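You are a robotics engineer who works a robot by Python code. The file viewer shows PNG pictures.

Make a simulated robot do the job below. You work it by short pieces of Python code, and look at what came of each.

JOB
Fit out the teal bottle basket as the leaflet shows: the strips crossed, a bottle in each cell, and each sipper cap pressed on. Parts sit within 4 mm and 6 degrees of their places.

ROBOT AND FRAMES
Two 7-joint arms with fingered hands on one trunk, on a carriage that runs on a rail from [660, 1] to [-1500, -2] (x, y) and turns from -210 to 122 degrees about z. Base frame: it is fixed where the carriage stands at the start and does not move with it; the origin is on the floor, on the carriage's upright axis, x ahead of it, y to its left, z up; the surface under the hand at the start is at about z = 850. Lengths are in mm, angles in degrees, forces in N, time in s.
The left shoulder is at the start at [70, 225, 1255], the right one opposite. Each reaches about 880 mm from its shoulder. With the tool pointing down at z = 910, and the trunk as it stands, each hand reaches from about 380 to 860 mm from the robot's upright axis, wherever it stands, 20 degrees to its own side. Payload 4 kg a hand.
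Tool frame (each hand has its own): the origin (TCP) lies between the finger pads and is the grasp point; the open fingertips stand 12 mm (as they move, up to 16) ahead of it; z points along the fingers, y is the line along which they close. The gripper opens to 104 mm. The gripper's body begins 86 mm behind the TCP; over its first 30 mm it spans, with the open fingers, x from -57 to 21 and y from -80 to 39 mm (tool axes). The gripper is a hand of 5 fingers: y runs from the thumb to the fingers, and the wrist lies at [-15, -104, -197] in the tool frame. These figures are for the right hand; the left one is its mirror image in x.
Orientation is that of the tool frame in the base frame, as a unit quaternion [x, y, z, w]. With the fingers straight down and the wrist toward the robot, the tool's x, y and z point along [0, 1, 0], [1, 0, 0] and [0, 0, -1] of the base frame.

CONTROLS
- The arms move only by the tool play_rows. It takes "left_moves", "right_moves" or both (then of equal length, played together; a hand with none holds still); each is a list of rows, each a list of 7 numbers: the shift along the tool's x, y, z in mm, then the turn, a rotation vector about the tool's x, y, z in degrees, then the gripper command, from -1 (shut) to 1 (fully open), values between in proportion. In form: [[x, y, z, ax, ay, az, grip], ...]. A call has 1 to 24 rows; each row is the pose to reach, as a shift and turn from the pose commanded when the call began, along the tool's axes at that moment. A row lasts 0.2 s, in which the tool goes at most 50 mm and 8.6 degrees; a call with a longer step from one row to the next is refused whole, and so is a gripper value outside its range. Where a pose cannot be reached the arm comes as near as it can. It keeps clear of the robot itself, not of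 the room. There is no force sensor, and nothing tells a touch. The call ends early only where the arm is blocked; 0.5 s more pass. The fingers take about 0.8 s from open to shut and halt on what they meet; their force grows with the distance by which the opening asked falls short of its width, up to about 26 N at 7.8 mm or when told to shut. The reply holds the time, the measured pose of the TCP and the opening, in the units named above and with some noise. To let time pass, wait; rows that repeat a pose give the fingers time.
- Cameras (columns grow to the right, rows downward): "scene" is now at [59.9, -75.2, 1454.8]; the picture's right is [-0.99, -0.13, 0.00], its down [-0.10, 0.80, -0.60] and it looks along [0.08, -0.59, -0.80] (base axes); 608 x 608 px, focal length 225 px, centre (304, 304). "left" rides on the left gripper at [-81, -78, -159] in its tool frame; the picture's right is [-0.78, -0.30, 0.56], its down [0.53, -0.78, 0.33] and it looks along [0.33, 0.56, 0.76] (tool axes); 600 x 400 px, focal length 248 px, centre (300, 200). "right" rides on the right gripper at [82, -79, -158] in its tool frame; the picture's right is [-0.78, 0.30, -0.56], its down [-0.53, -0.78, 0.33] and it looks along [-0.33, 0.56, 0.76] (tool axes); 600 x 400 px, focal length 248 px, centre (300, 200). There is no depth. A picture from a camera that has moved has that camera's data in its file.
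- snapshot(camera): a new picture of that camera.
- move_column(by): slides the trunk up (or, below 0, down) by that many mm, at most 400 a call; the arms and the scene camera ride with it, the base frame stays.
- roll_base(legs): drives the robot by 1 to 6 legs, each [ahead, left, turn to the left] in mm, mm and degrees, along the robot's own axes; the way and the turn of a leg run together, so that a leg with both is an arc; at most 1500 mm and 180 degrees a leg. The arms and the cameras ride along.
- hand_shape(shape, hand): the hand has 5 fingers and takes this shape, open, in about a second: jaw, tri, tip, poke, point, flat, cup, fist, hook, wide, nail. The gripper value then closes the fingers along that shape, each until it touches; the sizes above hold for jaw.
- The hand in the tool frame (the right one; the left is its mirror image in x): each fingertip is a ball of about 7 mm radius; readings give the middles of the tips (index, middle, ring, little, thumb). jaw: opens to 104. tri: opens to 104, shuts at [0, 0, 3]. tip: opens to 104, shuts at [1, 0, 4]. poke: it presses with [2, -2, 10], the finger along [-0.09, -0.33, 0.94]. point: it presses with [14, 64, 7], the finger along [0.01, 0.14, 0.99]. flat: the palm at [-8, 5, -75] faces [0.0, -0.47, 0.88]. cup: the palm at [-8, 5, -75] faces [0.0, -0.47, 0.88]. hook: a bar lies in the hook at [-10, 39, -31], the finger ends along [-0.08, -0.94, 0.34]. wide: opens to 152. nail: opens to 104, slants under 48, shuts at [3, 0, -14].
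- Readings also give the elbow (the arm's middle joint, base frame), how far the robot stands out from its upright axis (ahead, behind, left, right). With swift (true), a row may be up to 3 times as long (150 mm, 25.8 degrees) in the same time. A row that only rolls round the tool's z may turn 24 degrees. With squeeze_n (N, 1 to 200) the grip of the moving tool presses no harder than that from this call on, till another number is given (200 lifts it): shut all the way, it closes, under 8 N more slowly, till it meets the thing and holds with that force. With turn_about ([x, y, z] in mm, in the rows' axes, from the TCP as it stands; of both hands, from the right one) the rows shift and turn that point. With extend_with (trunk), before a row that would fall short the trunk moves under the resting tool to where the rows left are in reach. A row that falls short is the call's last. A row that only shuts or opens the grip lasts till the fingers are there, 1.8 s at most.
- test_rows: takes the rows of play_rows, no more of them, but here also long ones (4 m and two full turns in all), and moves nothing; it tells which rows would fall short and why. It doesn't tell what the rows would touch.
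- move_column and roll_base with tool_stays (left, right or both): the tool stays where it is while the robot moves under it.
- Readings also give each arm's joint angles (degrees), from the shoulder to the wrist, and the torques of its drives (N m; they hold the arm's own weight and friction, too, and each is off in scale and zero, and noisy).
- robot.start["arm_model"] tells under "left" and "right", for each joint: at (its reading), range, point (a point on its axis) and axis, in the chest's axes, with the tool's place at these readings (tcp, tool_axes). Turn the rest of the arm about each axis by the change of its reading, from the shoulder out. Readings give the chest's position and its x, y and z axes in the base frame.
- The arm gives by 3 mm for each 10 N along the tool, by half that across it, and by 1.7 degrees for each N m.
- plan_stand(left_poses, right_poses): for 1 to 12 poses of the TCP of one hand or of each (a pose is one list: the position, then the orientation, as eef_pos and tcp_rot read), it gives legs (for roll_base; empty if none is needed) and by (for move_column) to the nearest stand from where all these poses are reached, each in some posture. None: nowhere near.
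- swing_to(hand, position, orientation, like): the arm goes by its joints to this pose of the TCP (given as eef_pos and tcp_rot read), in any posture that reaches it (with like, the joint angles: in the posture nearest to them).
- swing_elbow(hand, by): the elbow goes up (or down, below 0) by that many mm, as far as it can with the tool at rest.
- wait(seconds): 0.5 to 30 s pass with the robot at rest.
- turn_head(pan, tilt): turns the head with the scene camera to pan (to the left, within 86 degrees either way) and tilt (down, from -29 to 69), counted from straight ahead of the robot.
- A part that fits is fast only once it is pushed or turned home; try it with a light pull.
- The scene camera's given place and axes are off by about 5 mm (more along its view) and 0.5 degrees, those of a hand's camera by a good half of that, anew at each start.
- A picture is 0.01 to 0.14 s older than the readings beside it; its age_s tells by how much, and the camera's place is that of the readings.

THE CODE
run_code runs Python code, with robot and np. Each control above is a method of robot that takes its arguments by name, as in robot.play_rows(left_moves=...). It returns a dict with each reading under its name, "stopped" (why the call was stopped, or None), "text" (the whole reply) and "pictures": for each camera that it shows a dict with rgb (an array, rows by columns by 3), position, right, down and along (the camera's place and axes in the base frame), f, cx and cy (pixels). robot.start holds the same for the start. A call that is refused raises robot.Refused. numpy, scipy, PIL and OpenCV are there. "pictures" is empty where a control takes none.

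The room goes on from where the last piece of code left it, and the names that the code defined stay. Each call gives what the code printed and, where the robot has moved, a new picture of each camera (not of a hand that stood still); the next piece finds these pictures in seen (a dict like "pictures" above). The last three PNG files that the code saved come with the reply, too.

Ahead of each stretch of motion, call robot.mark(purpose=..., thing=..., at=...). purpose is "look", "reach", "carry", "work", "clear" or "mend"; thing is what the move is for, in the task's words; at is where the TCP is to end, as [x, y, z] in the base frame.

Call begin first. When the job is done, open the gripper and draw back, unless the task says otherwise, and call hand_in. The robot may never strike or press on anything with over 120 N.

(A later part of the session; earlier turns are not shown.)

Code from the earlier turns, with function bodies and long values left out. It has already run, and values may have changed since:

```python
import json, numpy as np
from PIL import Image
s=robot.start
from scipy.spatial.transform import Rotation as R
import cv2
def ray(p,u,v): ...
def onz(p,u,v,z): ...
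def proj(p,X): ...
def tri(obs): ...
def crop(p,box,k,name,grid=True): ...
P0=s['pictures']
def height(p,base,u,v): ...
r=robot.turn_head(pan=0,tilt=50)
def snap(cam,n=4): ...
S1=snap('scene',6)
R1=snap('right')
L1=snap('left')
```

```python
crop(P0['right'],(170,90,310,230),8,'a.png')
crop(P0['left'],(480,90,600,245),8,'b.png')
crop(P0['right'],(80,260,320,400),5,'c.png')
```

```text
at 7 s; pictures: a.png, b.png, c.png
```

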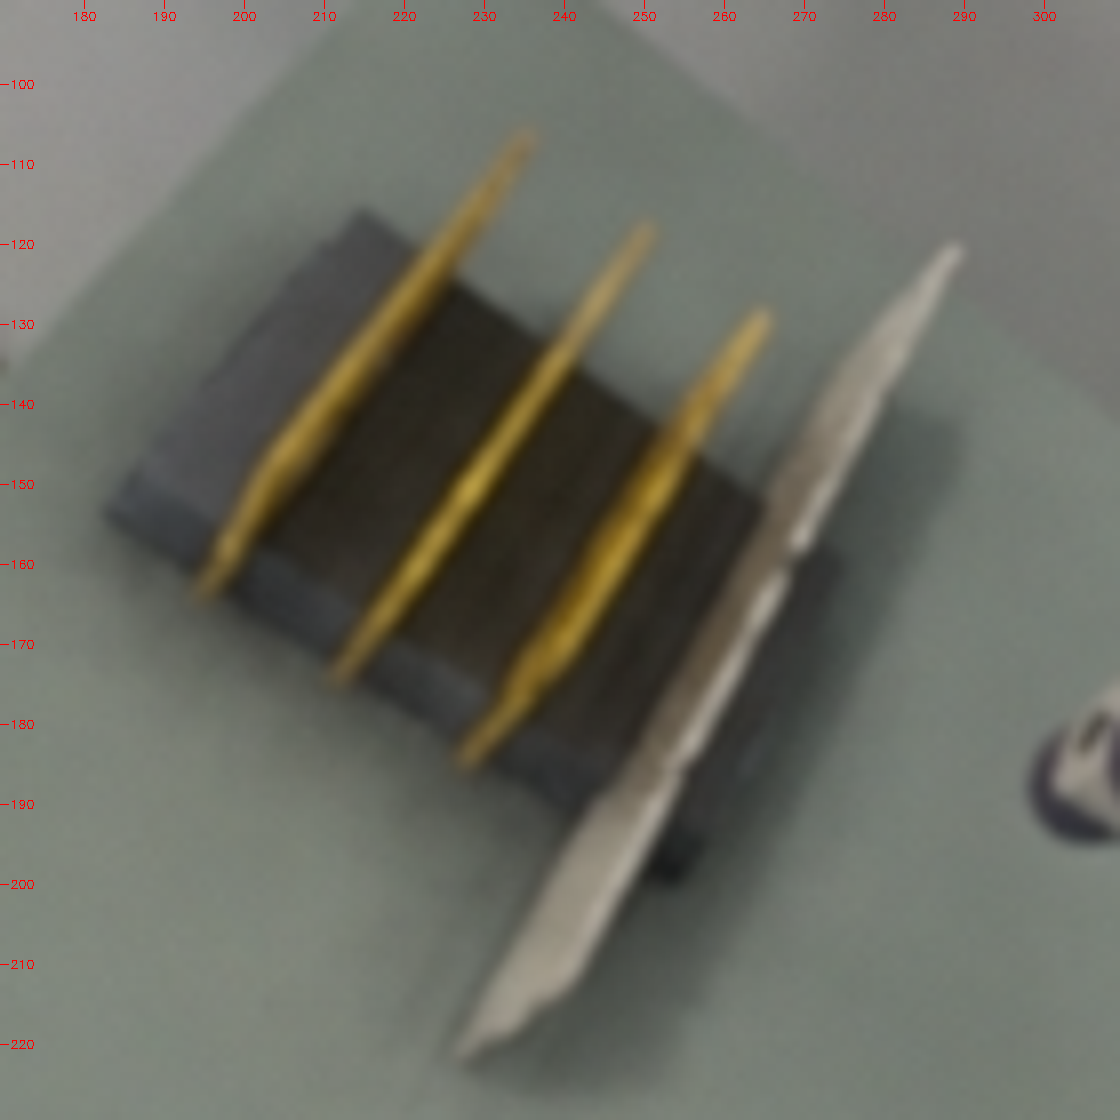

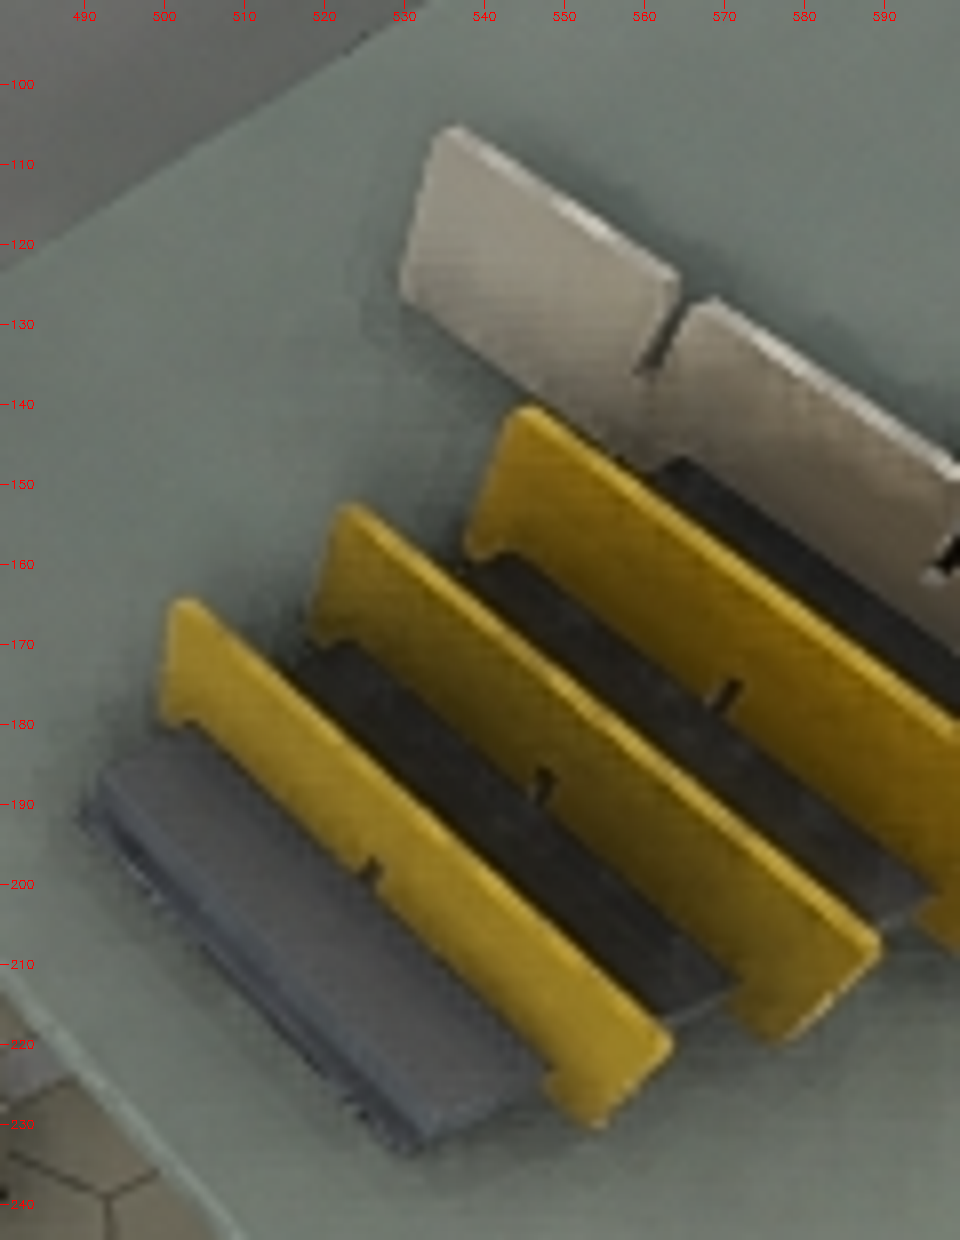

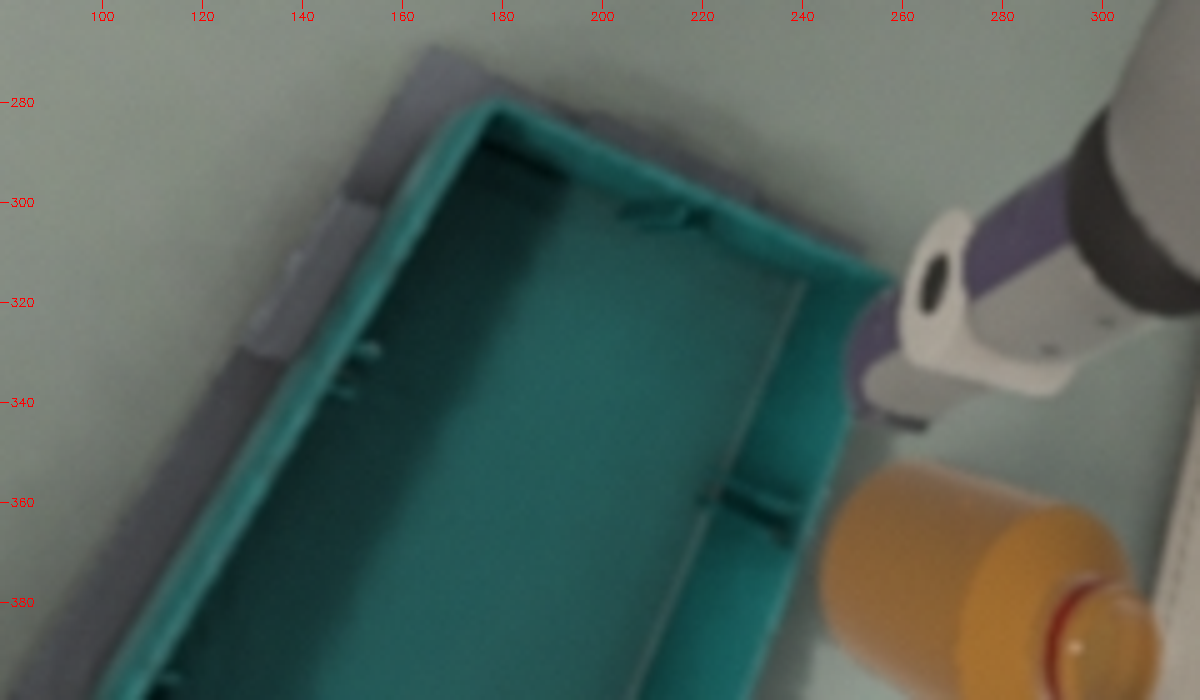

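```python
from scipy.optimize import least_squares
def crop(p,box,k,name=None,grid=True,pts=None,lines=None,gain=None):
    box=tuple(int(b) for b in box)
    im=Image.fromarray(p['rgb']).crop(box).resize(((box[2]-box[0])*k,(box[3]-box[1])*k),Image.BICUBIC)
    a=np.array(im)
    if gain: a=(255*np.clip(a/255.*gain,0,1)**0.8).astype(np.uint8)
    if grid:
        st=10 if k>=6 else 20
        for u in range((box[0]//st+1)*st,box[2],st):
            x=int((u-box[0])*k); cv2.line(a,(x,0),(x,8),(255,0,0),1); cv2.putText(a,str(u),(x-12,20),cv2.FONT_HERSHEY_SIMPLEX,.4,(255,0,0),1)
        for v in range((box[1]//st+1)*st,box[3],st):
            y=int((v-box[1])*k); cv2.line(a,(0,y),(8,y),(255,0,0),1); cv2.putText(a,str(v),(10,y+4),cv2.FONT_HERSHEY_SIMPLEX,.4,(255,0,0),1)
    if pts is not None:
        for X in pts:
            q=(proj(p,X)-box[:2])*k
            cv2.drawMarker(a,(int(q[0]),int(q[1])),(255,0,255),cv2.MARKER_CROSS,9,1)
    if lines is not None:
        for Ln in lines:
            q=((proj(p,np.array(Ln))-box[:2])*k).round().astype(np.int32)
            cv2.polylines(a,[q],False,(255,0,255),1,cv2.LINE_AA)
    if name: Image.fromarray(a).save(name)
    return a
V={'S0':('scene',P0['scene']),'R0':('right',P0['right']),'L0':('left',P0['left']),'S1':('scene',S1),'R1':('right',R1),'L1':('left',L1)}
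OBS=[]
def add(view,box,k,sig=0.6,**kw):
    for n,(x,y) in kw.items(): OBS.append((view,n,box[0]+x/k,box[1]+y/k,sig))
add('S1',(80,325),10,Ltp=(105,186),Ltm=(1040,178),Lbm=(1117,288),Ln1=(337,183),Y3tp=(277,295),Y3tm=(747,288),Y3bm=(858,405),Y2tp=(198,425),Y2tm=(683,415),Y2bm=(803,515),Y1tp=(117,558),Y1tm=(622,547),Y1bm=(757,643))
add('R0',(170,90),8,Ltp=(955,247),Ltm=(575,970),Lbm=(463,1055),Y3tp=(767,312),Y3tm=(555,670),Y3bm=(463,768),Y2tp=(650,225),Y2bm=(336,685),Y1tp=(530,135),Y1bm=(203,598))
add('L0',(480,90),8,Ltp=(448,128),Ln1=(688,290),Y3tp=(522,408),Y2tp=(346,505),Y2tm=(877,940),Y2bm=(775,1045),Y1tp=(180,598),Y1tm=(668,1042),Y1bm=(597,1130))
add('S1',(215,255),8,Bpf=(173,465),Bmf=(860,455),Bpn=(107,768),Bmn=(885,760),Fpn=(104,918),Fmf=(886,530),cA=(738,375),b2=(713,95),b1=(351,235),b8=(947,910))
add('L1',(270,220),7,Bpf=(99,824),Bmf=(783,490),Bmn=(1045,1022),Fmf=(873,432),cA=(592,358),cB=(897,115),cC=(1240,615),b2=(358,108))
add('R0',(80,260),5,Bpn=(497,97),Fpn=(435,43))
add('R1',(0,0),4,Fmf=(160,184),cB=(445,133),cC=(139,341),cD=(360,546),cE=(307,716),cH=(522,1027),cG=(940,793),b3=(806,180),b4=(560,240),b5=(922,452),b6=(602,520),b7=(928,968))
add('S1',(325,260),7,cB=(129,257),cC=(190,530),cD=(413,580),cE=(520,718),cG=(903,500),cH=(863,864),b3=(430,93),b4=(411,271),b5=(711,225),b6=(650,440),b7=(1182,620))
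add('S0',(70,130),4,Bpf=(686,588),Bpn=(636,716),Fpn=(633,785),b1=(778,485),Ltp=(177,635),Lbm=(514,716),Y1tp=(169,754),Y2tp=(201,716))
add('S0',(330,160),4,b3=(240,377),b5=(387,464),b6=(321,571),b7=(609,703),b4=(205,467),cG=(475,632))
CAL={c:np.zeros(6) for c in('scene','left','right')}
def corr(p,cam,d=None,e=None):
    d=CAL[cam] if d is None else d
    if e is not None: d=d+e
    M=np.array([p['right'],p['down'],p['along']]).T
    u,_,vt=np.linalg.svd(M);M=u@vt
    M2=M@R.from_rotvec(np.radians(d[3:])).as_matrix()
    q=dict(p);q['position']=np.array(p['position'])+M@d[:3];q['right'],q['down'],q['along']=M2.T
    return q
PT={}
def BA(verbose=True,extra=None):
    global EV
    names=sorted({o[1] for o in OBS if sum(1 for q in OBS if q[1]==o[1])>=2}); vs=list(V)
    obs=[o for o in OBS if o[1] in names]
    X0=[tri([(corr(V[o[0]][1],V[o[0]][0]),o[2],o[3]) for o in obs if o[1]==n])[0] for n in names]
    cams=list(CAL)
    x0=np.concatenate([np.concatenate([CAL[c] for c in cams]),np.zeros(6*len(vs)),np.ravel(X0)])
    def un(x):
        return {c:x[6*i:6*i+6] for i,c in enumerate(cams)},{v:x[18+6*i:24+6*i] for i,v in enumerate(vs)},dict(zip(names,x[18+6*len(vs):].reshape(-1,3)))
    def f(x):
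        C,E,X=un(x);res=[]
        Pv={v:corr(V[v][1],V[v][0],C[V[v][0]],E[v]) for v in vs}
        for o in obs: res+=list((proj(Pv[o[0]],X[o[1]])-o[2:4])/o[4])
        for c in cams: res+=list(C[c]/(np.array([3,3,5,.35,.35,.35])*(1 if c=='scene' else .6)))
        for v in vs: res+=list(E[v]/np.array([.6,.6,.6,.06,.06,.06]))
        if extra: res+=list(extra(X))
        return np.array(res)
    so=least_squares(f,x0,loss='soft_l1',f_scale=1.5)
    C,EV,X=un(so.x);CAL.update(C);PT.update(X)
    rr=f(so.x)[:2*len(obs)].reshape(-1,2)
    if verbose:
        print(C)
        for n in names: print(n,X[n].round(1),' '.join('%s%s'%(o[0],(rr[i]*o[4]).round(1)) for i,o in enumerate(obs) if o[1]==n))
BA()
```

```text
{'scene': array([-5.97,  2.36,  4.44, -0.15, -0.15,  0.08]), 'left': array([-1.87,  0.54, -0.19, -0.05, -0.23,  0.04]), 'right': array([ 0.82,  0.83,  0.18, -0.08,  0.11,  0.05])}
Bmf [  76.1 -540.   927. ] S1[-0.1 -0. ] L1[0. 0.]
Bmn [  76.7 -412.3  929.7] S1[-0. -0.] L1[ 0. -0.]
Bpf [ 330.3 -539.6  925.8] S1[0.2 0.2] L1[-0.2 -0. ] S0[0. 0.]
Bpn [ 330.7 -415.1  924.6] S1[-0.1  0.4] R0[0.1 0.2] S0[-0.3 -0.1]
Fmf [  60.3 -555.7  856.9] S1[-0.1 -0.1] L1[ 0.1 -0.1] R1[-0.1  0. ]
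Fpn [ 348.3 -399.1  848.6] S1[-0.1 -0.3] R0[-0.  0.] S0[-0.1  0.3]
Lbm [ 460.5 -444.6  858.4] S1[ 0.  -0.1] R0[-0. -0.] S0[-0.   0.1]
Ln1 [ 651.  -448.1  916.9] S1[-0.   0.1] L0[ 0. -0.]
Ltm [ 463.  -446.9  917.5] S1[-1.3 -0. ] R0[-0.1  0.6]
Ltp [ 708.7 -445.3  921.5] S1[0.1 0.2] R0[ 0.1 -0.1] L0[ 0. -0.] S0[ 0.1 -0.1]
Y1bm [ 522.1 -342.5  862.2] S1[-0.1 -0.4] R0[-0.4  0.2] L0[-0.1 -0.2]
Y1tm [ 523.5 -343.5  923.3] S1[ 0.  -0.1] L0[-0.1  0. ]
Y1tp [ 644.5 -342.8  921.7] S1[0.3 0.1] R0[ 0.1 -0.3] L0[-0.  -0.1] S0[0.1 0.1]
Y2bm [ 523.4 -376.6  860.4] S1[ 0.3 -0. ] R0[-0.2 -0.1] L0[ 0.  -0.2]
Y2tm [ 525.1 -378.7  921.2] S1[ 0.  -0.3] L0[-0.1  0.1]
Y2tp [ 644.6 -376.9  921.3] S1[0.3 0. ] R0[0.1 0. ] L0[-0.1  0.1] S0[-0.3 -0.2]
Y3bm [ 527.  -412.1  852.3] S1[-0.2 -0. ] R0[-0.1  0.1]
Y3tm [ 520.2 -411.5  923.2] S1[0.5 0.1] R0[ 0.1 -0.3]
Y3tp [ 644.3 -411.3  922. ] S1[-0.2  0.4] R0[0.  0.1] L0[ 0.1 -0.1]
b1 [ 261.9 -600.5  985.7] S1[ 0.2 -0.3] S0[-0.2  0.3]
b2 [ 128.1 -680.6  980.3] S1[0.1 0.1] L1[-0.1 -0. ]
b3 [-126.6 -646.5  979.5] R1[-0.   0.1] S1[0.  0.2] S0[-0.  -0.3]
b4 [ -92.8 -543.4  980. ] R1[-0.  0.] S1[-0.1 -0.3] S0[0.1 0.1]
b5 [-221.6 -564.   979.6] R1[ 0.1 -0.2] S1[0.1 0.4] S0[-0.1 -0. ]
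b6 [-159.8 -458.5  981.6] R1[-0.1  0.2] S1[ 0.1 -0.2] S0[-0.2 -0.1]
b7 [-314.2 -382.4  979.6] R1[ 0. -0.] S1[0.1 0.2] S0[-0.1 -0.2]
cA [ 119.6 -603.5  898.9] S1[-0. -0.] L1[0. 0.]
cB [  -0.1 -623.5  900.5] L1[0.1 0.1] R1[0.  0.1] S1[-0.1 -0.2]
cC [  -6.3 -472.2  900. ] L1[-0.2  0.6] R1[ 0.4 -0.2] S1[-0.   0.1]
cD [ -91.4 -446.7  901.9] R1[ 0. -0.] S1[0. 0.]
cE [-117.2 -387.4  901.9] R1[ 0. -0.] S1[0. 0.]
cG [-302.2 -480.7  901.8] R1[-0.  -0.2] S1[-0.4  0.2] S0[0.5 0.1]
cH [-221.8 -329.9  902.7] R1[ 0.  -0.1] S1[0.1 0.2]
at 7 s; pictures: none, as the robot has not moved
```

```python
from scipy.spatial.transform import Slerp
def Rz(a): return R.from_euler('z',a,degrees=True)
DOWN=R.from_quat([1,0,0,0])
def ori(yaw=0,tx=0,ty=0):  # yaw about base z, then tilts about the tool's x and y
    return Rz(yaw)*DOWN*R.from_rotvec(np.radians([tx,ty,0]))
def meas(hand,n=8):
    rs=[robot.snapshot(camera=hand) for _ in range(n)]
    return rs
rs=meas('left',3); print(rs[0].keys()); print([x.get('left_eef_pos') for x in rs])
robot.mark(purpose="reach",thing="long strip",at=[601,-446,975])
r=robot.hand_shape(shape='tri',hand='left')
print(r['text'])
```

```text
dict_keys(['stopped', 'text', 'taken', 'pictures'])
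[None, None, None]
clock: 7.8
left_eef_pos: [23.7, -531.8, 1276.1]
left_tcp_rot: [1.0, -0.007, 0.0, 0.0]
left_finger_gap: 101.8
left_shape: tri
left_fingertips: [[-9.0, 57.9, 2.8], [9.2, 58.9, 3.9], [25.3, -6.4, -53.6], [36.7, -9.2, -55.0], [0.4, -59.1, 2.1]]
left_joint angles: [112.0, 2.3, -78.4, 82.3, -106.5, 98.5, -102.8]
left_joint torques: [15.85, 2.56, 6.12, -1.98, -0.69, -0.29, -0.04]
left_elbow: [343.7, -388.4, 1386.1]
right_eef_pos: [-326.8, -350.7, 1131.3]
right_tcp_rot: [1.0, -0.007, 0.0, 0.0]
right_finger_gap: 103.7
right_shape: jaw
right_fingertips: [[5.9, 57.9, 3.6], [-10.8, 58.8, 4.0], [-28.4, 58.6, 0.3], [-43.3, 56.6, -18.4], [0.1, -58.7, 1.3]]
right_joint angles: [-13.3, 58.4, 54.3, 130.5, 74.6, -102.2, 13.6]
right_joint torques: [3.94, 13.18, 7.13, 1.76, -0.18, 0.99, 0.16]
right_elbow: [-392.5, -37.5, 1092.5]
trunk travel left (down, up): [-750.0, 190.0]
robot x, y, heading: [135.3, -3.5, -91.0]
stands out: [610.0, 228.0, 750.0, 1853.0]
chest position: [132.1, -0.3, 1255.3]
chest axes: [[-0.0136, -0.9999, 0.0], [0.9999, -0.0136, 0.0], [0.0, 0.0, 1.0]]
head pan, tilt: [-0.1, 50.0]
at 8 s; pictures: scene
```

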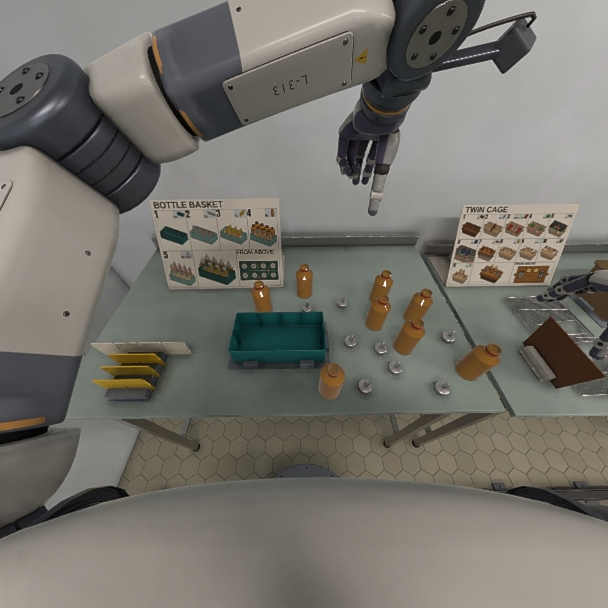

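```python
LAST=r
CMD={h:[np.array(r[h+'_eef_pos']),R.from_quat(r[h+'_tcp_rot']),1.0] for h in('left','right')}
for h in CMD: CMD[h][1]=ori(-0.8)
def g_of(gap): return float(np.clip(gap/52.-1,-1,1))
def rel(h,p,Q,g):
    p0,Q0,_=CMD[h]
    return [*map(float,Q0.inv().apply(np.array(p)-p0)),*map(float,np.degrees((Q0.inv()*Q).as_rotvec())),float(g)]
def plan(h,wps,v=38.,w=7.5,blend=40.,acc=14.,vend=None,nmin=1):
    """wps: (pos,Q,grip[,vmax]); rounded corners, eased speed; gives poses per row"""
    P=[np.array(CMD[h][0],float)];Qs=[CMD[h][1]];G=[CMD[h][2]];VM=[]
    for wp in wps:
        P.append(np.array(wp[0],float));Qs.append(wp[1] if wp[1] is not None else Qs[-1]);G.append(wp[2] if wp[2] is not None else G[-1]);VM.append(wp[3] if len(wp)>3 else v)
    n=len(P)-1
    Ls=[max(np.linalg.norm(P[i+1]-P[i]),1e-3) for i in range(n)]
    ts=np.linspace(0,n,n*300+1)
    X=np.array([np.interp(ts,range(n+1),np.array(P)[:,k]) for k in range(3)]).T
    for i in range(1,n):
        b=min(blend,.5*Ls[i-1],.5*Ls[i]);a0=i-b/Ls[i-1];a1=i+b/Ls[i]
        A=P[i]+(P[i-1]-P[i])*b/Ls[i-1];B=P[i]+(P[i+1]-P[i])*b/Ls[i]
        m=(ts>=a0)&(ts<=a1);t=ts[m]
        u=np.where(t<i,.5*(t-a0)/(i-a0),.5+.5*(t-i)/(a1-i))[:,None]
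        X[m]=(1-u)**2*A+2*u*(1-u)*P[i]+u**2*B
    sl=Slerp(range(n+1),R.concatenate(Qs));QQ=sl(ts)
    ds=np.linalg.norm(np.diff(X,axis=0),axis=1);da=np.degrees((QQ[:-1].inv()*QQ[1:]).magnitude())
    de=np.maximum(np.maximum(ds,da*v/w),1e-6)
    vm=np.array(VM)[np.minimum(ts[:-1].astype(int),n-1)].astype(float)
    vm[0]=min(vm[0],4.);vm[-1]=min(vm[-1],vend or 3.)
    for i in range(1,len(vm)): vm[i]=min(vm[i],np.sqrt(vm[i-1]**2+2*acc*de[i]))
    for i in range(len(vm)-2,-1,-1): vm[i]=min(vm[i],np.sqrt(vm[i+1]**2+2*acc*de[i]))
    T=np.concatenate([[0],np.cumsum(de/vm)]);N=max(nmin,int(np.ceil(T[-1])))
    tt=np.interp(np.linspace(0,T[-1],N+1)[1:],T,ts);tt[-1]=n
    return [(np.array([np.interp(t,ts,X[:,k]) for k in range(3)]),sl(min(t,n)),float(np.interp(t,range(n+1),G))) for t in tt]
def brief(r,hs=('left','right')):
    print('t',r['clock'],'stopped:',r['stopped'])
    for h in hs:
        Qm=R.from_quat(r[h+'_tcp_rot'])
        print(h,r[h+'_eef_pos'],'err',(np.array(r[h+'_eef_pos'])-CMD[h][0]).round(1),'rot err',np.degrees((Qm*CMD[h][1].inv()).as_rotvec()).round(1),'gap',r[h+'_finger_gap'],'\n  q',r[h+'_joint angles'],'tq',r[h+'_joint torques'],'\n  tips',[r[h+'_fingertips'][i] for i in(0,1,4)],'elbow',r[h+'_elbow'],'chest',r['chest position'])
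    ex=[l for l in r['text'].split('\n') if not any(l.startswith(k) for k in('clock','left_','right_','trunk tr','robot x','stands','chest','head'))]
    if ex: print(ex)
def play(show=True,**kw):
    """kw: left=poses, right=poses, others passed on"""
    global LAST
    seqs={h:list(kw.pop(h)) for h in('left','right') if h in kw}
    N=max(len(x) for x in seqs.values())
    for h in seqs: seqs[h]+=[seqs[h][-1]]*(N-len(seqs[h]))
    for i in range(0,N,24):
        a={h+'_moves':[rel(h,*x) for x in seqs[h][i:i+24]] for h in seqs}
        r=robot.play_rows(**a,**kw);LAST=r
        for h in seqs: CMD[h]=list(seqs[h][i:i+24][-1])
        if r['stopped']: break
    if show or r['stopped']: print(N,'rows');brief(r,tuple(seqs))
    return r
def test(h,poses):
    r=robot.test_rows(**{h+'_moves':[rel(h,*x) for x in poses]});print(r['text']);return r
test('left',[([601,-446,975],ori(0),0),([601,-446,910],ori(0),0),([601,-446,1010],ori(0),0),([219,-476,1010],ori(0),0),([219,-476,910],ori(0),0),([219,-476,1000],ori(0),0),([600,-343,980],ori(0),0),([600,-343,910],ori(0),0),([600,-343,1000],ori(0),0),([142,-496,1000],ori(-90),0),([142,-496,910],ori(-90),0)]);
```

```text
left hand would fall short: row 10, 11 (row 10: joint 3, 7 at its end (1 is at the shoulder); short by 182.0 mm and 34.0 degrees; another posture of the arm reaches the last pose; with extend_with the robot looks for a place from which the rows are in reach)
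left fingertips at the last pose, as now bent (base frame): [[83.0, -488.0, 907.0], [82.0, -506.0, 906.0], [149.0, -522.0, 963.0], [150.0, -534.0, 966.0], [200.0, -497.0, 908.0]]
at 8 s; pictures: scene
```

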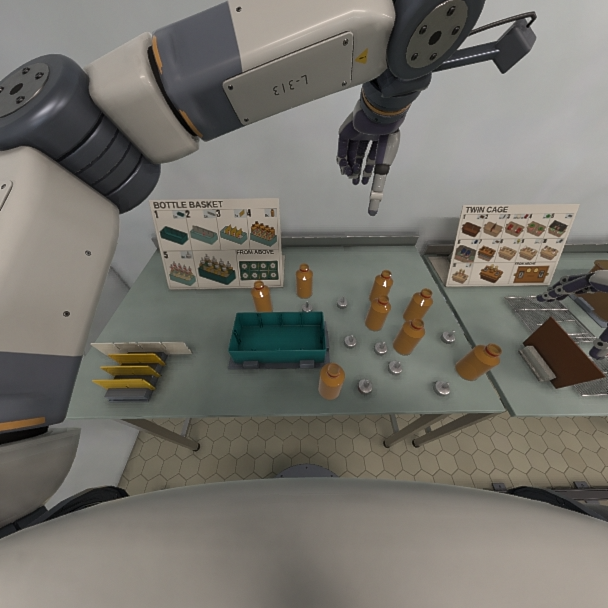

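```python
AM=s['arm_model']
def fk(h,q,full=False):
    m=AM[h];Rm=np.eye(3);t=np.zeros(3);pts=[]
    for i in range(7):
        a=np.array(m['axis'][i]);pp=np.array(m['point'][i]);pts.append(Rm@pp+t)
        Ri=R.from_rotvec(a/np.linalg.norm(a)*np.radians(q[i]-m['at'][i])).as_matrix()
        t=Rm@(pp-Ri@pp)+t;Rm=Rm@Ri
    X=Rm@np.array(m['tcp'])+t;A=Rm@np.array(m['tool_axes']).T
    return (X,A,np.array(pts)) if full else (X,A)
def chest(r=None):
    r=r or LAST; return np.array(r['chest position']),np.array(r['chest axes']).T
def ik(h,p,Q,q0,ch=None,wc=0.02,wq=0.0):
    c,A=ch or chest();pl=A.T@(np.array(p)-c);Ql=A.T@Q.as_matrix()
    rg=np.array(AM[h]['range']);mid=rg.mean(1);hw=(rg[:,1]-rg[:,0])/2
    def f(q):
        X,B=fk(h,q);return np.r_[X-pl,3*np.degrees(R.from_matrix(B@Ql.T).as_rotvec()),wc*50*((q-mid)/hw)**3,wq*(q-q0)]
    so=least_squares(f,np.clip(q0,rg[:,0]+.1,rg[:,1]-.1),bounds=(rg[:,0],rg[:,1]),max_nfev=60)
    return so.x,np.linalg.norm(so.fun[:6]),A@fk(h,so.x,True)[2][3]+c
X,B=fk('left',LAST['left_joint angles']);c,A=chest();print(A@X+c)
poses=[([601,-446,975],0),([601,-446,910],0),([219,-476,1010],0),([219,-476,910],0),([600,-343,910],0),([142,-496,1000],-90),([142,-496,910],-90),([265,-496,910],-90),([265,-496,910],90)]
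for q0 in([30,40,-50,100,-80,90,-40],[30,40,-50,100,80,-90,60],[112,2,-78,82,-106,98,-103]):
    q=np.array(q0,float);print()
    for pp,y in poses:
        q,e,el=ik('left',pp,ori(y),q);print(pp,y,q.round(),round(e,1),el.round())
```

```text
[  23.69 -533.38 1276.  ]

[601, -446, 975] 0 [   5.  108.  -36.  116. -115.   23. -137.] 0.0 [ 682.  -85. 1353.]
[601, -446, 910] 0 [   0.   99.  -35.  112. -130.   23. -130.] 0.0 [ 694.  -94. 1296.]
[219, -476, 1010] 0 [  85.   39.  -95.  128. -135.   87.  -88.] 0.1 [ 553. -350. 1231.]
[219, -476, 910] 0 [  80.   37. -108.  122. -148.   78.  -80.] 0.0 [ 540. -355. 1201.]
[600, -343, 910] 0 [  57.  110.  -97.  125. -140.   21. -130.] 0.0 [ 684.    4. 1305.]
[142, -496, 1000] -90 [ 121.   17. -147.  102. -164.  -21. -100.] 17.2 [ 439. -364. 1412.]
[142, -496, 910] -90 [ 109.   15. -147.   97. -164.  -16. -107.] 10.8 [ 429. -393. 1346.]
[265, -496, 910] -90 [ 106.   39. -147.  102. -164.  -17. -126.] 42.5 [ 557. -342. 1313.]
[265, -496, 910] 90 [  95.   15. -123.   95.  -94.   94.  -10.] 0.0 [ 423. -407. 1276.]

[601, -446, 975] 0 [  9. 107. -38. 116.  66. -24.  41.] 0.0 [ 685.  -80. 1344.]
[601, -446, 910] 0 [ 18.  96. -50. 112.  53. -26.  45.] 0.0 [ 696.  -83. 1280.]
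[219, -476, 1010] 0 [ 73.  39. -82. 128.  41. -94.  85.] 0.0 [ 552. -341. 1178.]
[219, -476, 910] 0 [ 62.  39. -88. 122.  26. -85.  86.] 0.0 [ 550. -321. 1125.]
[600, -343, 910] 0 [ 30. 110. -77. 125.  19. -16.  77.] 0.0 [ 682.  -33. 1344.]
[142, -496, 1000] -90 [ 70.  33. -74. 100.  92. -64. -29.] 0.0 [ 524. -354. 1161.]
[142, -496, 910] -90 [ 57.  31. -71.  95.  83. -62. -35.] 0.0 [ 512. -332. 1098.]
[265, -496, 910] -90 [ 53.  47. -64.  98.  93. -65. -50.] 0.0 [ 589. -277. 1113.]
[265, -496, 910] 90 [  91.   17. -117.   95.   82. -100.  170.] 0.0 [ 436. -404. 1252.]

[601, -446, 975] 0 [  30.  102.  -54.  116. -113.   31. -145.] 0.0 [ 692.  -61. 1308.]
[601, -446, 910] 0 [   0.   99.  -35.  112. -130.   23. -130.] 0.0 [ 694.  -94. 1296.]
[219, -476, 1010] 0 [  85.   39.  -94.  128. -135.   87.  -88.] 0.1 [ 553. -350. 1230.]
[219, -476, 910] 0 [  80.   37. -108.  122. -148.   78.  -80.] 0.0 [ 540. -355. 1201.]
[600, -343, 910] 0 [  56.  110.  -96.  125. -141.   21. -129.] 0.0 [ 684.    3. 1307.]
[142, -496, 1000] -90 [ 121.   17. -147.  102. -164.  -21. -100.] 17.2 [ 439. -364. 1412.]
[142, -496, 910] -90 [ 109.   15. -147.   97. -164.  -16. -107.] 10.8 [ 429. -393. 1346.]
[265, -496, 910] -90 [ 106.   39. -147.  102. -164.  -17. -126.] 42.5 [ 557. -342. 1313.]
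[265, -496, 910] 90 [  95.   15. -123.   95.  -94.   94.  -10.] 0.0 [ 423. -407. 1276.]
at 8 s; pictures: none, as the robot has not moved
```

```python
print('wall',onz(P0['left'],440,178,0),onz(P0['left'],292,264,0))
print('leaflet',tri([(S1,149.5,200),(P0['scene'],174,164)])[0],tri([(S1,279,198),(P0['scene'],292.5,170)])[0])
q1,e,el=ik('left',[601,-446,1020],ori(0),[9,107,-38,116,66,-24,41],wq=.02);print(q1,e,el)
q0=np.array(LAST['left_joint angles']);c,A=chest()
for t in np.linspace(0,1,11):
    X,B,pts=fk('left',q0+(q1-q0)*t,True);print(round(t,1),(A@X+c).round(),(A@B)[:,2].round(2),'wrist',(A@pts[5]+c).round(),'el',(A@pts[3]+c).round())
```

```text
wall [1083.18 -387.61    0.  ] [1086.87  682.63    0.  ]
leaflet [ 624.33 -871.21 1115.49] [ 197.78 -840.26 1132.58]
[ 12.67 112.13 -36.86 117.82  77.68 -26.14  33.57] 0.008875744043798046 [ 675.66  -67.58 1372.97]
0.0 [  24. -533. 1276.] [ 0.  0. -1.] wrist [  40. -429. 1473.] el [ 346. -387. 1387.]
0.1 [  24. -512. 1239.] [-0.44  0.38 -0.81] wrist [ 122. -489. 1439.] el [ 411. -401. 1331.]
0.2 [  38. -501. 1246.] [-0.79  0.51 -0.34] wrist [ 208. -529. 1388.] el [ 474. -392. 1274.]
0.3 [  80. -519. 1271.] [-0.93  0.3   0.19] wrist [ 294. -547. 1330.] el [ 534. -362. 1224.]
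0.4 [ 154. -563. 1285.] [-0.85 -0.14  0.51] wrist [ 376. -542. 1274.] el [ 586. -315. 1189.]
0.5 [ 251. -609. 1270.] [-0.59 -0.62  0.51] wrist [ 451. -517. 1228.] el [ 630. -258. 1173.]
0.6 [ 358. -637. 1225.] [-0.28 -0.93  0.22] wrist [ 514. -479. 1196.] el [ 664. -197. 1179.]
0.7 [ 456. -631. 1163.] [-0.03 -0.98 -0.22] wrist [ 564. -436. 1182.] el [ 686. -141. 1206.]
0.8 [ 533. -592. 1100.] [ 0.11 -0.77 -0.63] wrist [ 598. -395. 1184.] el [ 696.  -97. 1252.]
0.9 [ 582. -526. 1050.] [ 0.11 -0.4  -0.91] wrist [ 615. -362. 1198.] el [ 692.  -71. 1310.]
1.0 [ 601. -446. 1020.] [ 0. -0. -1.] wrist [ 616. -341. 1217.] el [ 676.  -68. 1373.]
at 8 s; pictures: none, as the robot has not moved
```

```python
robot.mark(purpose="reach",thing="long strip",at=[601,-446,1020])
r=robot.swing_to(hand='left',position=[601,-446,1020],orientation=[1,0,0,0],like=[float(x) for x in q1]);LAST=r
CMD['left']=[np.array([601.,-446,1020]),ori(0),1.0]
brief(r)
L2=snap('left');S2=snap('scene')
```

```text
t 12.5 stopped: None
left [601.5, -445.6, 1021.5] err [0.5 0.4 1.5] rot err [0.  0.1 0. ] gap 101.8 
  q [13.5, 112.0, -37.5, 117.5, 78.8, -26.3, 32.2] tq [5.07, 13.83, 6.47, -1.81, -0.01, 0.44, 0.0] 
  tips [[-9.0, 57.9, 2.8], [9.2, 58.9, 3.9], [-0.2, -60.0, 1.8]] elbow [674.5, -63.7, 1371.8] chest [132.6, -1.1, 1254.4]
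right [-326.9, -350.7, 1131.4] err [-0.1  0.   0.1] rot err [ 0.  0. -0.] gap 103.7 
  q [-13.2, 58.5, 54.3, 130.4, 74.7, -102.3, 13.6] tq [3.61, 13.03, 6.87, 1.06, -0.16, 1.02, 0.03] 
  tips [[5.9, 57.9, 3.6], [-10.8, 58.8, 4.0], [0.1, -58.7, 1.3]] elbow [-394.9, -39.2, 1091.7] chest [132.6, -1.1, 1254.4]
at 13 s; pictures: scene, left
```

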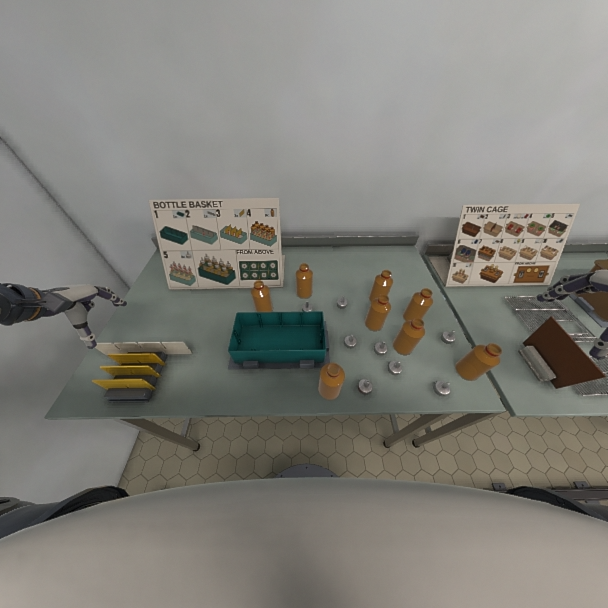

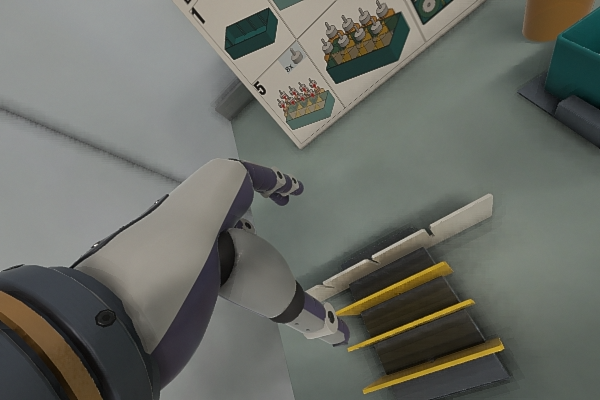

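```python
V['L2']=('left',L2);V['S2']=('scene',S2)
crop(corr(L2,'left'),(300,180,520,400),6,'a.png',pts=list(PT.values()))
crop(L2,(200,0,460,160),5,'b.png',False)
crop(corr(L2,'left'),(500,0,600,160),7,'c.png',pts=list(PT.values()))
```

```text
at 13 s; pictures: a.png, b.png, c.png
```

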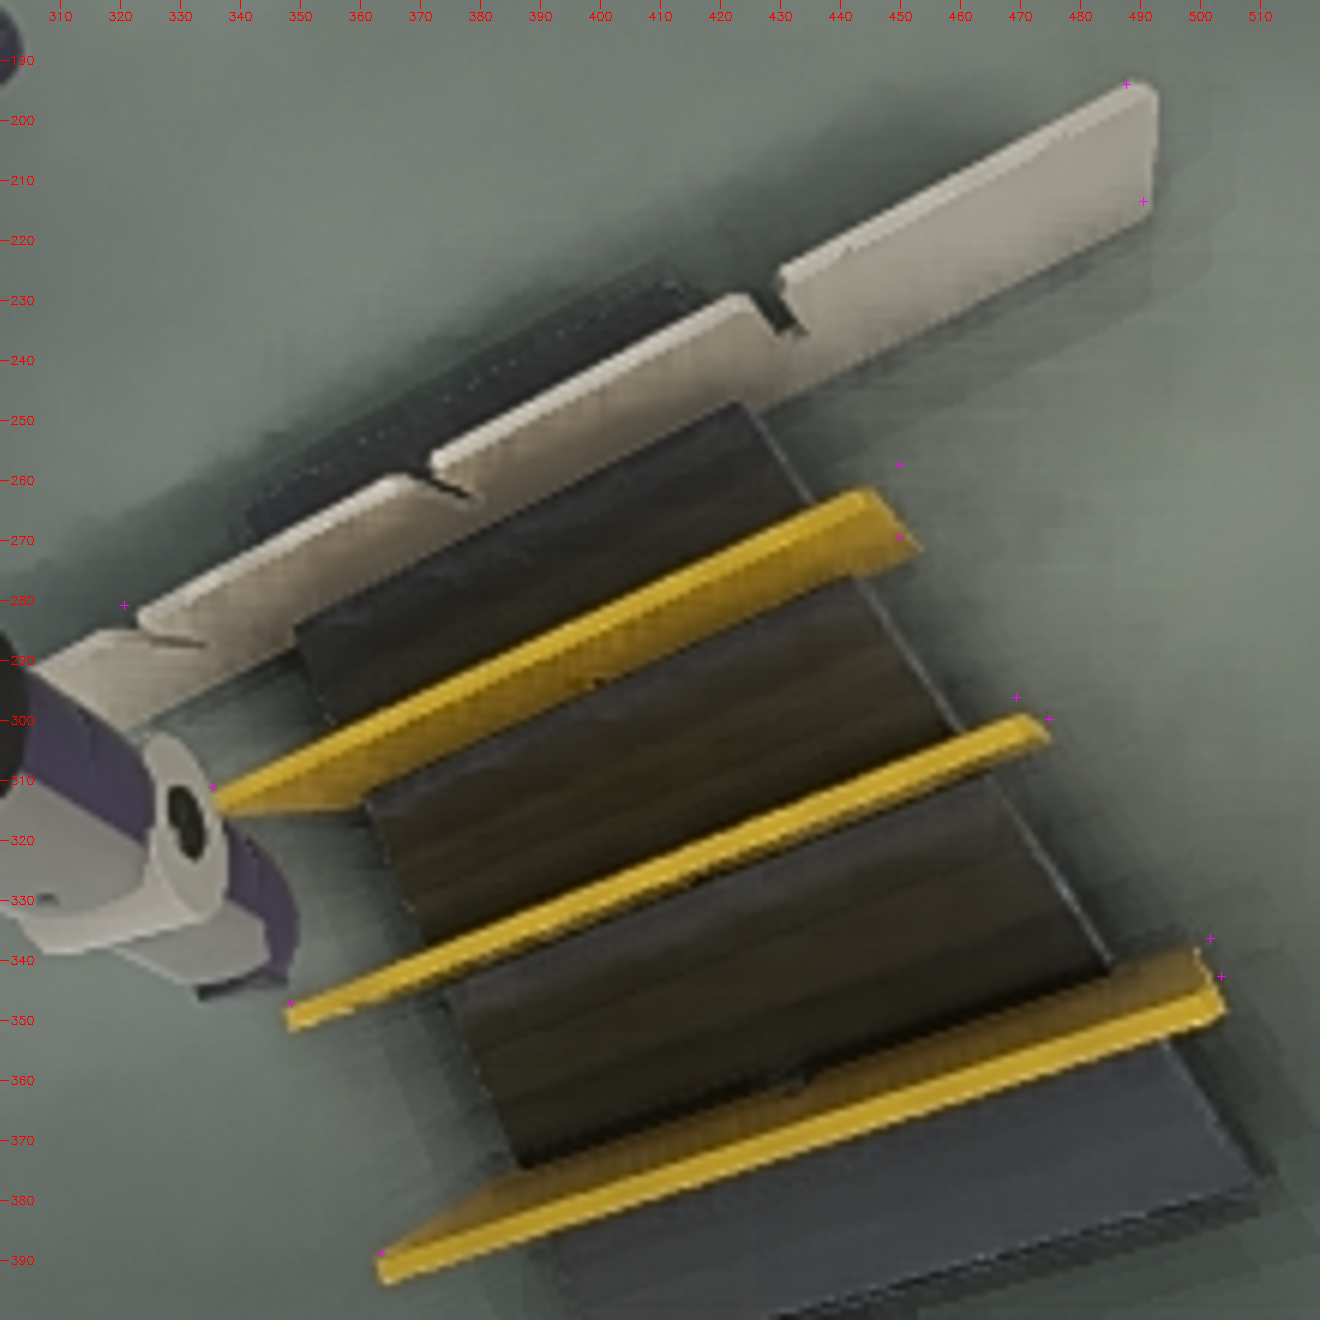

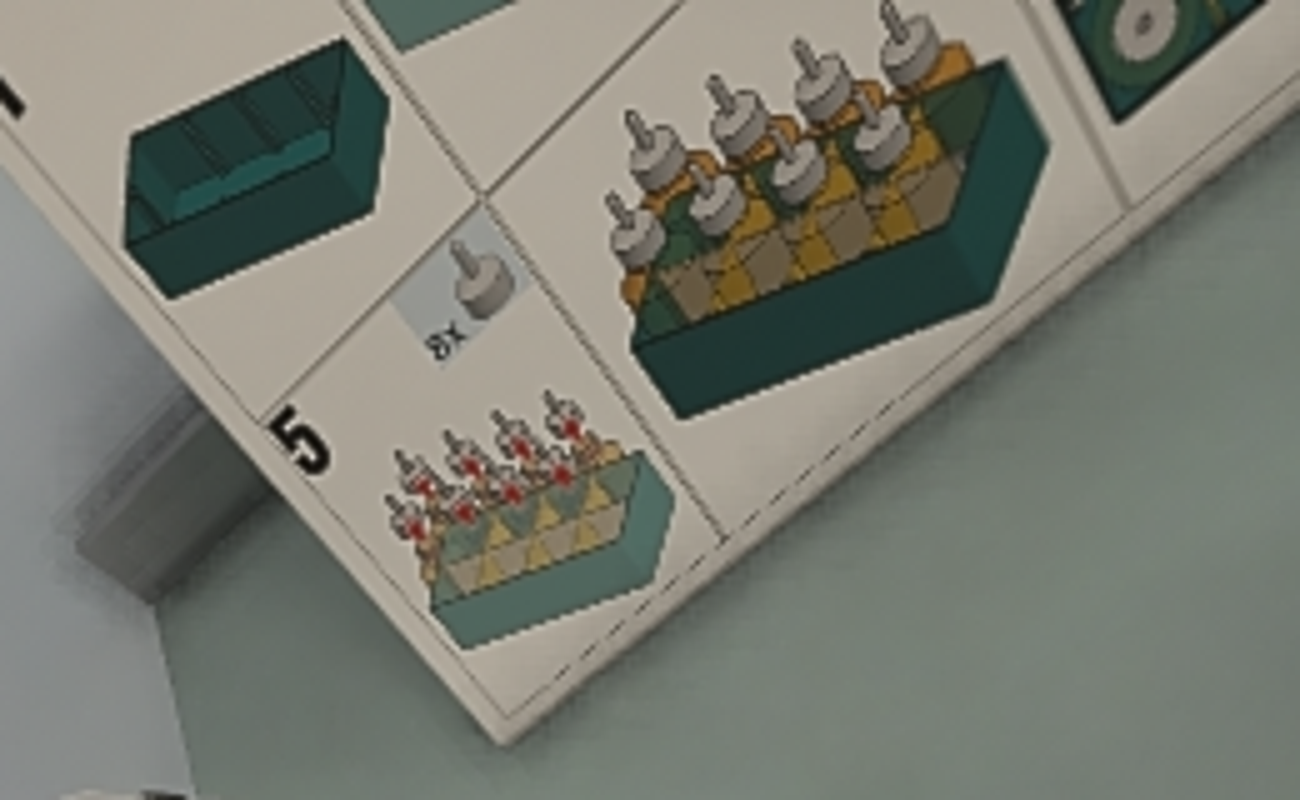

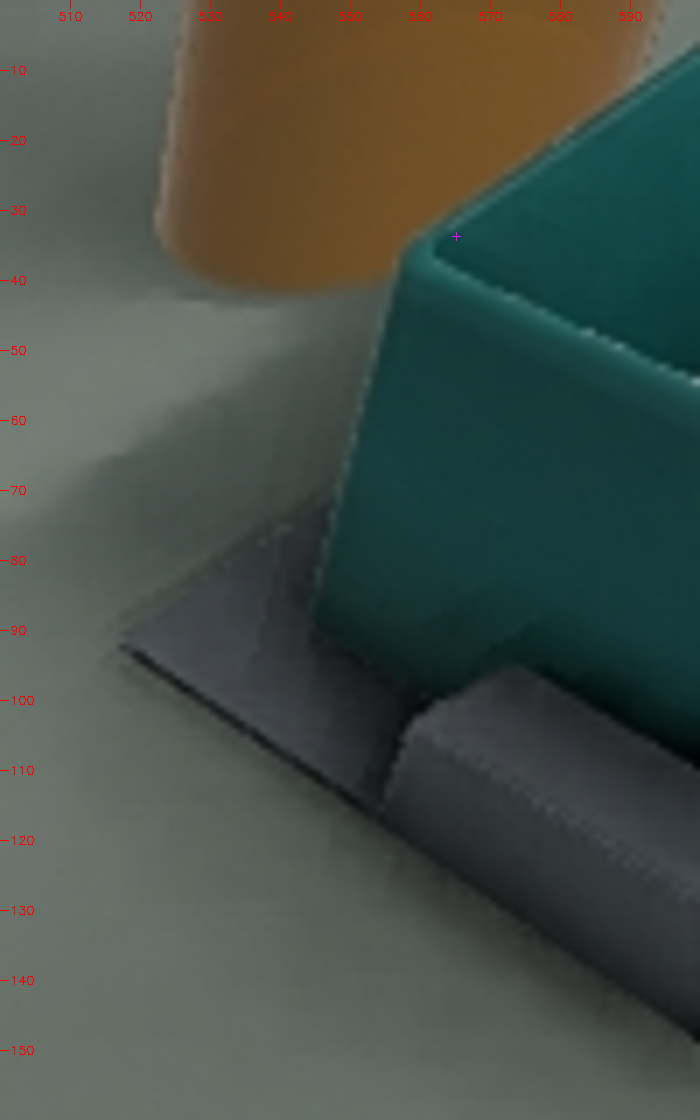

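```python
add('L2',(300,180),6,Ltm=(1152,88),Lbm=(1150,212),Ln3=(765,285),Ln2=(420,470),Ln1=(125,625),Y3tm=(872,493),Y3bm=(921,546),Y3tp=(210,806),Y2tm=(1033,722),Y2tp=(287,1021),Y1tm=(1220,1000),Y1tp=(379,1272),Y1bm=(1197,955))
add('L2',(500,0),7,Bpf=(403,250))
add('S1',(80,325),10,Ln2=(572,180),Ln3=(812,177))
add('L2',(200,0),5,leafbl=(503,745));add('S1',(145,190),8,leafbl=(196,797));add('S0',(70,130),4,leafbl=(466,487))
def extra(X):
    out=[]
    zs=[X[n][2] for n in('Ltp','Ltm','Ln1','Ln2','Ln3','Y1tp','Y1tm','Y2tp','Y2tm','Y3tp','Y3tm')]
    out+=list((zs-np.mean(zs))/.5)
    zs=[X[n][2] for n in('Bpf','Bpn','Bmf','Bmn')];out+=list((zs-np.mean(zs))/.3)
    zs=[X['b%d'%i][2] for i in range(1,8)];out+=list((zs-np.mean(zs))/.3)
    zs=[X['c'+i][2] for i in 'ABCDEGH'];out+=list((zs-np.mean(zs))/.5)
    out+=[(X['Fmf'][2]-X['Fpn'][2])/.3]
    return out
BA(extra=extra)
def tipcirc(r,h):
    Q=R.from_quat(r[h+'_tcp_rot']);return [np.array(r[h+'_eef_pos'])+Q.apply(t) for t in r[h+'_fingertips']]
def sphere_lines(p,X,rad):
    o=np.array(p['position']);d=X-o;d/=np.linalg.norm(d);a=np.cross(d,[0,0,1.]);a/=np.linalg.norm(a);b=np.cross(d,a)
    return [X+rad*(np.cos(t)*a+np.sin(t)*b) for t in np.linspace(0,2*np.pi,33)]
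c2=corr(L2,'left');T=tipcirc(LAST,'left')
crop(c2,(240,150,370,360),6,'a.png',lines=[sphere_lines(c2,T[i],7) for i in(0,1,4)])
c2=corr(S2,'scene')
crop(c2,(50,275,150,365),10,'b.png',lines=[sphere_lines(c2,T[i],7) for i in(0,1,4)]);
```

```text
{'scene': array([-8.22,  3.56,  4.02,  0.03, -0.18,  0.01]), 'left': array([-1.51, -0.21, -0.33,  0.09, -0.45,  0.16]), 'right': array([ 0.81, -0.04,  1.18,  0.03,  0.14,  0.05])}
Bmf [  78.2 -542.8  925.4] S1[ 0.1 -0.2] L1[-0.   0.1]
Bmn [  79.1 -414.6  925.5] S1[-0.2  0.2] L1[ 0.1 -0.1]
Bpf [ 333.9 -543.2  925.4] S1[ 0.2 -0.6] L1[-0.4 -0.1] S0[ 0.1 -0.5] L2[0.2 0.3]
Bpn [ 332.7 -414.6  925.5] S1[0.  0.5] R0[0.1 0.2] S0[-0.3 -0. ]
Fmf [  62.9 -559.4  853.2] S1[-0.2 -0. ] L1[-0.  -0.2] R1[-0.1  0.2]
Fpn [ 349.6 -398.1  853.2] S1[-0.1 -0.5] R0[-0.2  0.1] S0[-0.3  0. ]
Lbm [ 461.5 -443.3  861.2] S1[ 0.1 -0. ] R0[-0.1 -0.1] S0[-0.   0.1] L2[-0. -0.]
Ln1 [ 650.  -444.8  922.5] S1[-0.5  0.1] L0[0.4 0.1] L2[-0.   0.1]
Ln2 [ 585.4 -444.8  922.6] L2[-0. -0.] S1[-0.   0.1]
Ln3 [ 521.3 -445.3  922.6] L2[ 0. -0.] S1[-0.1 -0.1]
Ltm [ 462.  -444.4  922.7] S1[-1.  -0.2] R0[-0.7  0.6] L2[-0.2 -0. ]
Ltp [ 709.9 -444.3  922.6] S1[0.2 0.2] R0[ 0.1 -0.1] L0[-0.1 -0.1] S0[ 0.1 -0. ]
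Y1bm [ 525.2 -342.4  860.7] S1[-0.1 -0.2] R0[-0.1  0.4] L0[-0.2 -0.8] L2[ 0.3 -0. ]
Y1tm [ 525.3 -342.7  922.7] S1[0.3 0.2] L0[-0.2  0.1] L2[-0.1 -0.1]
Y1tp [ 646.  -342.3  922.6] S1[ 0.4 -0. ] R0[ 0.2 -0.3] L0[ 0.1 -0.1] S0[0.2 0.1] L2[-0.   0.2]
Y2bm [ 525.4 -375.7  860.7] S1[0.3 0.2] R0[-0.3 -0.2] L0[ 0.1 -0.4]
Y2tm [ 525.4 -376.7  922.7] S1[0.3 0.1] L0[0.1 0.9] L2[-0.4  0.1]
Y2tp [ 646.  -376.2  922.6] S1[ 0.3 -0.1] R0[ 0.2 -0.1] L0[-0. -0.] S0[-0.3 -0.2] L2[0.1 0.1]
Y3bm [ 525.  -410.   859.5] S1[-0.  -0.4] R0[-0.5 -0. ] L2[-0.1 -0. ]
Y3tm [ 525.2 -411.1  922.4] S1[-0.3  0.4] R0[ 0.8 -1.2] L2[ 0.4 -0.4]
Y3tp [ 645.9 -410.3  922.7] S1[-0.   0.5] R0[-0.1  0.1] L0[-0.1 -0.1] L2[ 0.  -0.2]
b1 [ 267.6 -610.   977.9] S1[ 0.1 -0.4] S0[-0.1  0.5]
b2 [ 130.7 -685.1  977.8] S1[0.2 0.1] L1[-0.1  0. ]
b3 [-125.5 -650.3  977.8] R1[-0. -0.] S1[0.1 0.2] S0[ 0.  -0.2]
b4 [ -91.5 -546.8  977.8] R1[-0.1  0. ] S1[-0.  -0.3] S0[0.1 0.1]
b5 [-221.1 -567.4  977.8] R1[ 0.1 -0.2] S1[0.2 0.4] S0[-0. -0.]
b6 [-159.  -462.1  977.9] R1[0.1 0.3] S1[-0.2 -0.2] S0[-0.4 -0. ]
b7 [-314.3 -384.6  977.8] R1[-0.1 -0.1] S1[0.3 0.2] S0[-0.  -0.3]
cA [ 121.7 -606.5  898.3] S1[ 0.2 -0.3] L1[-0.   0.2]
cB [   1.6 -627.1  898.3] L1[-0.   0.1] R1[-0.   0.1] S1[ 0.  -0.2]
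cC [  -5.  -474.8  898.2] L1[-0.   0.5] R1[ 0.2 -0.3] S1[0.2 0. ]
cD [ -90.1 -449.9  898.3] R1[0. 0.] S1[-0.2  0. ]
cE [-116.2 -390.1  898.3] R1[0. 0.] S1[-0.1  0. ]
cG [-302.7 -484.5  898.3] R1[ 0.1 -0.2] S1[-0.4  0.2] S0[0.5 0.2]
cH [-221.6 -332.3  898.3] R1[ 0.1 -0. ] S1[-0.2  0.3]
leafbl [ 628.3 -709.2  854.4] L2[-0.1 -0.1] S1[-0.1  0.2] S0[0.1 0.1]
at 13 s; pictures: a.png, b.png
```

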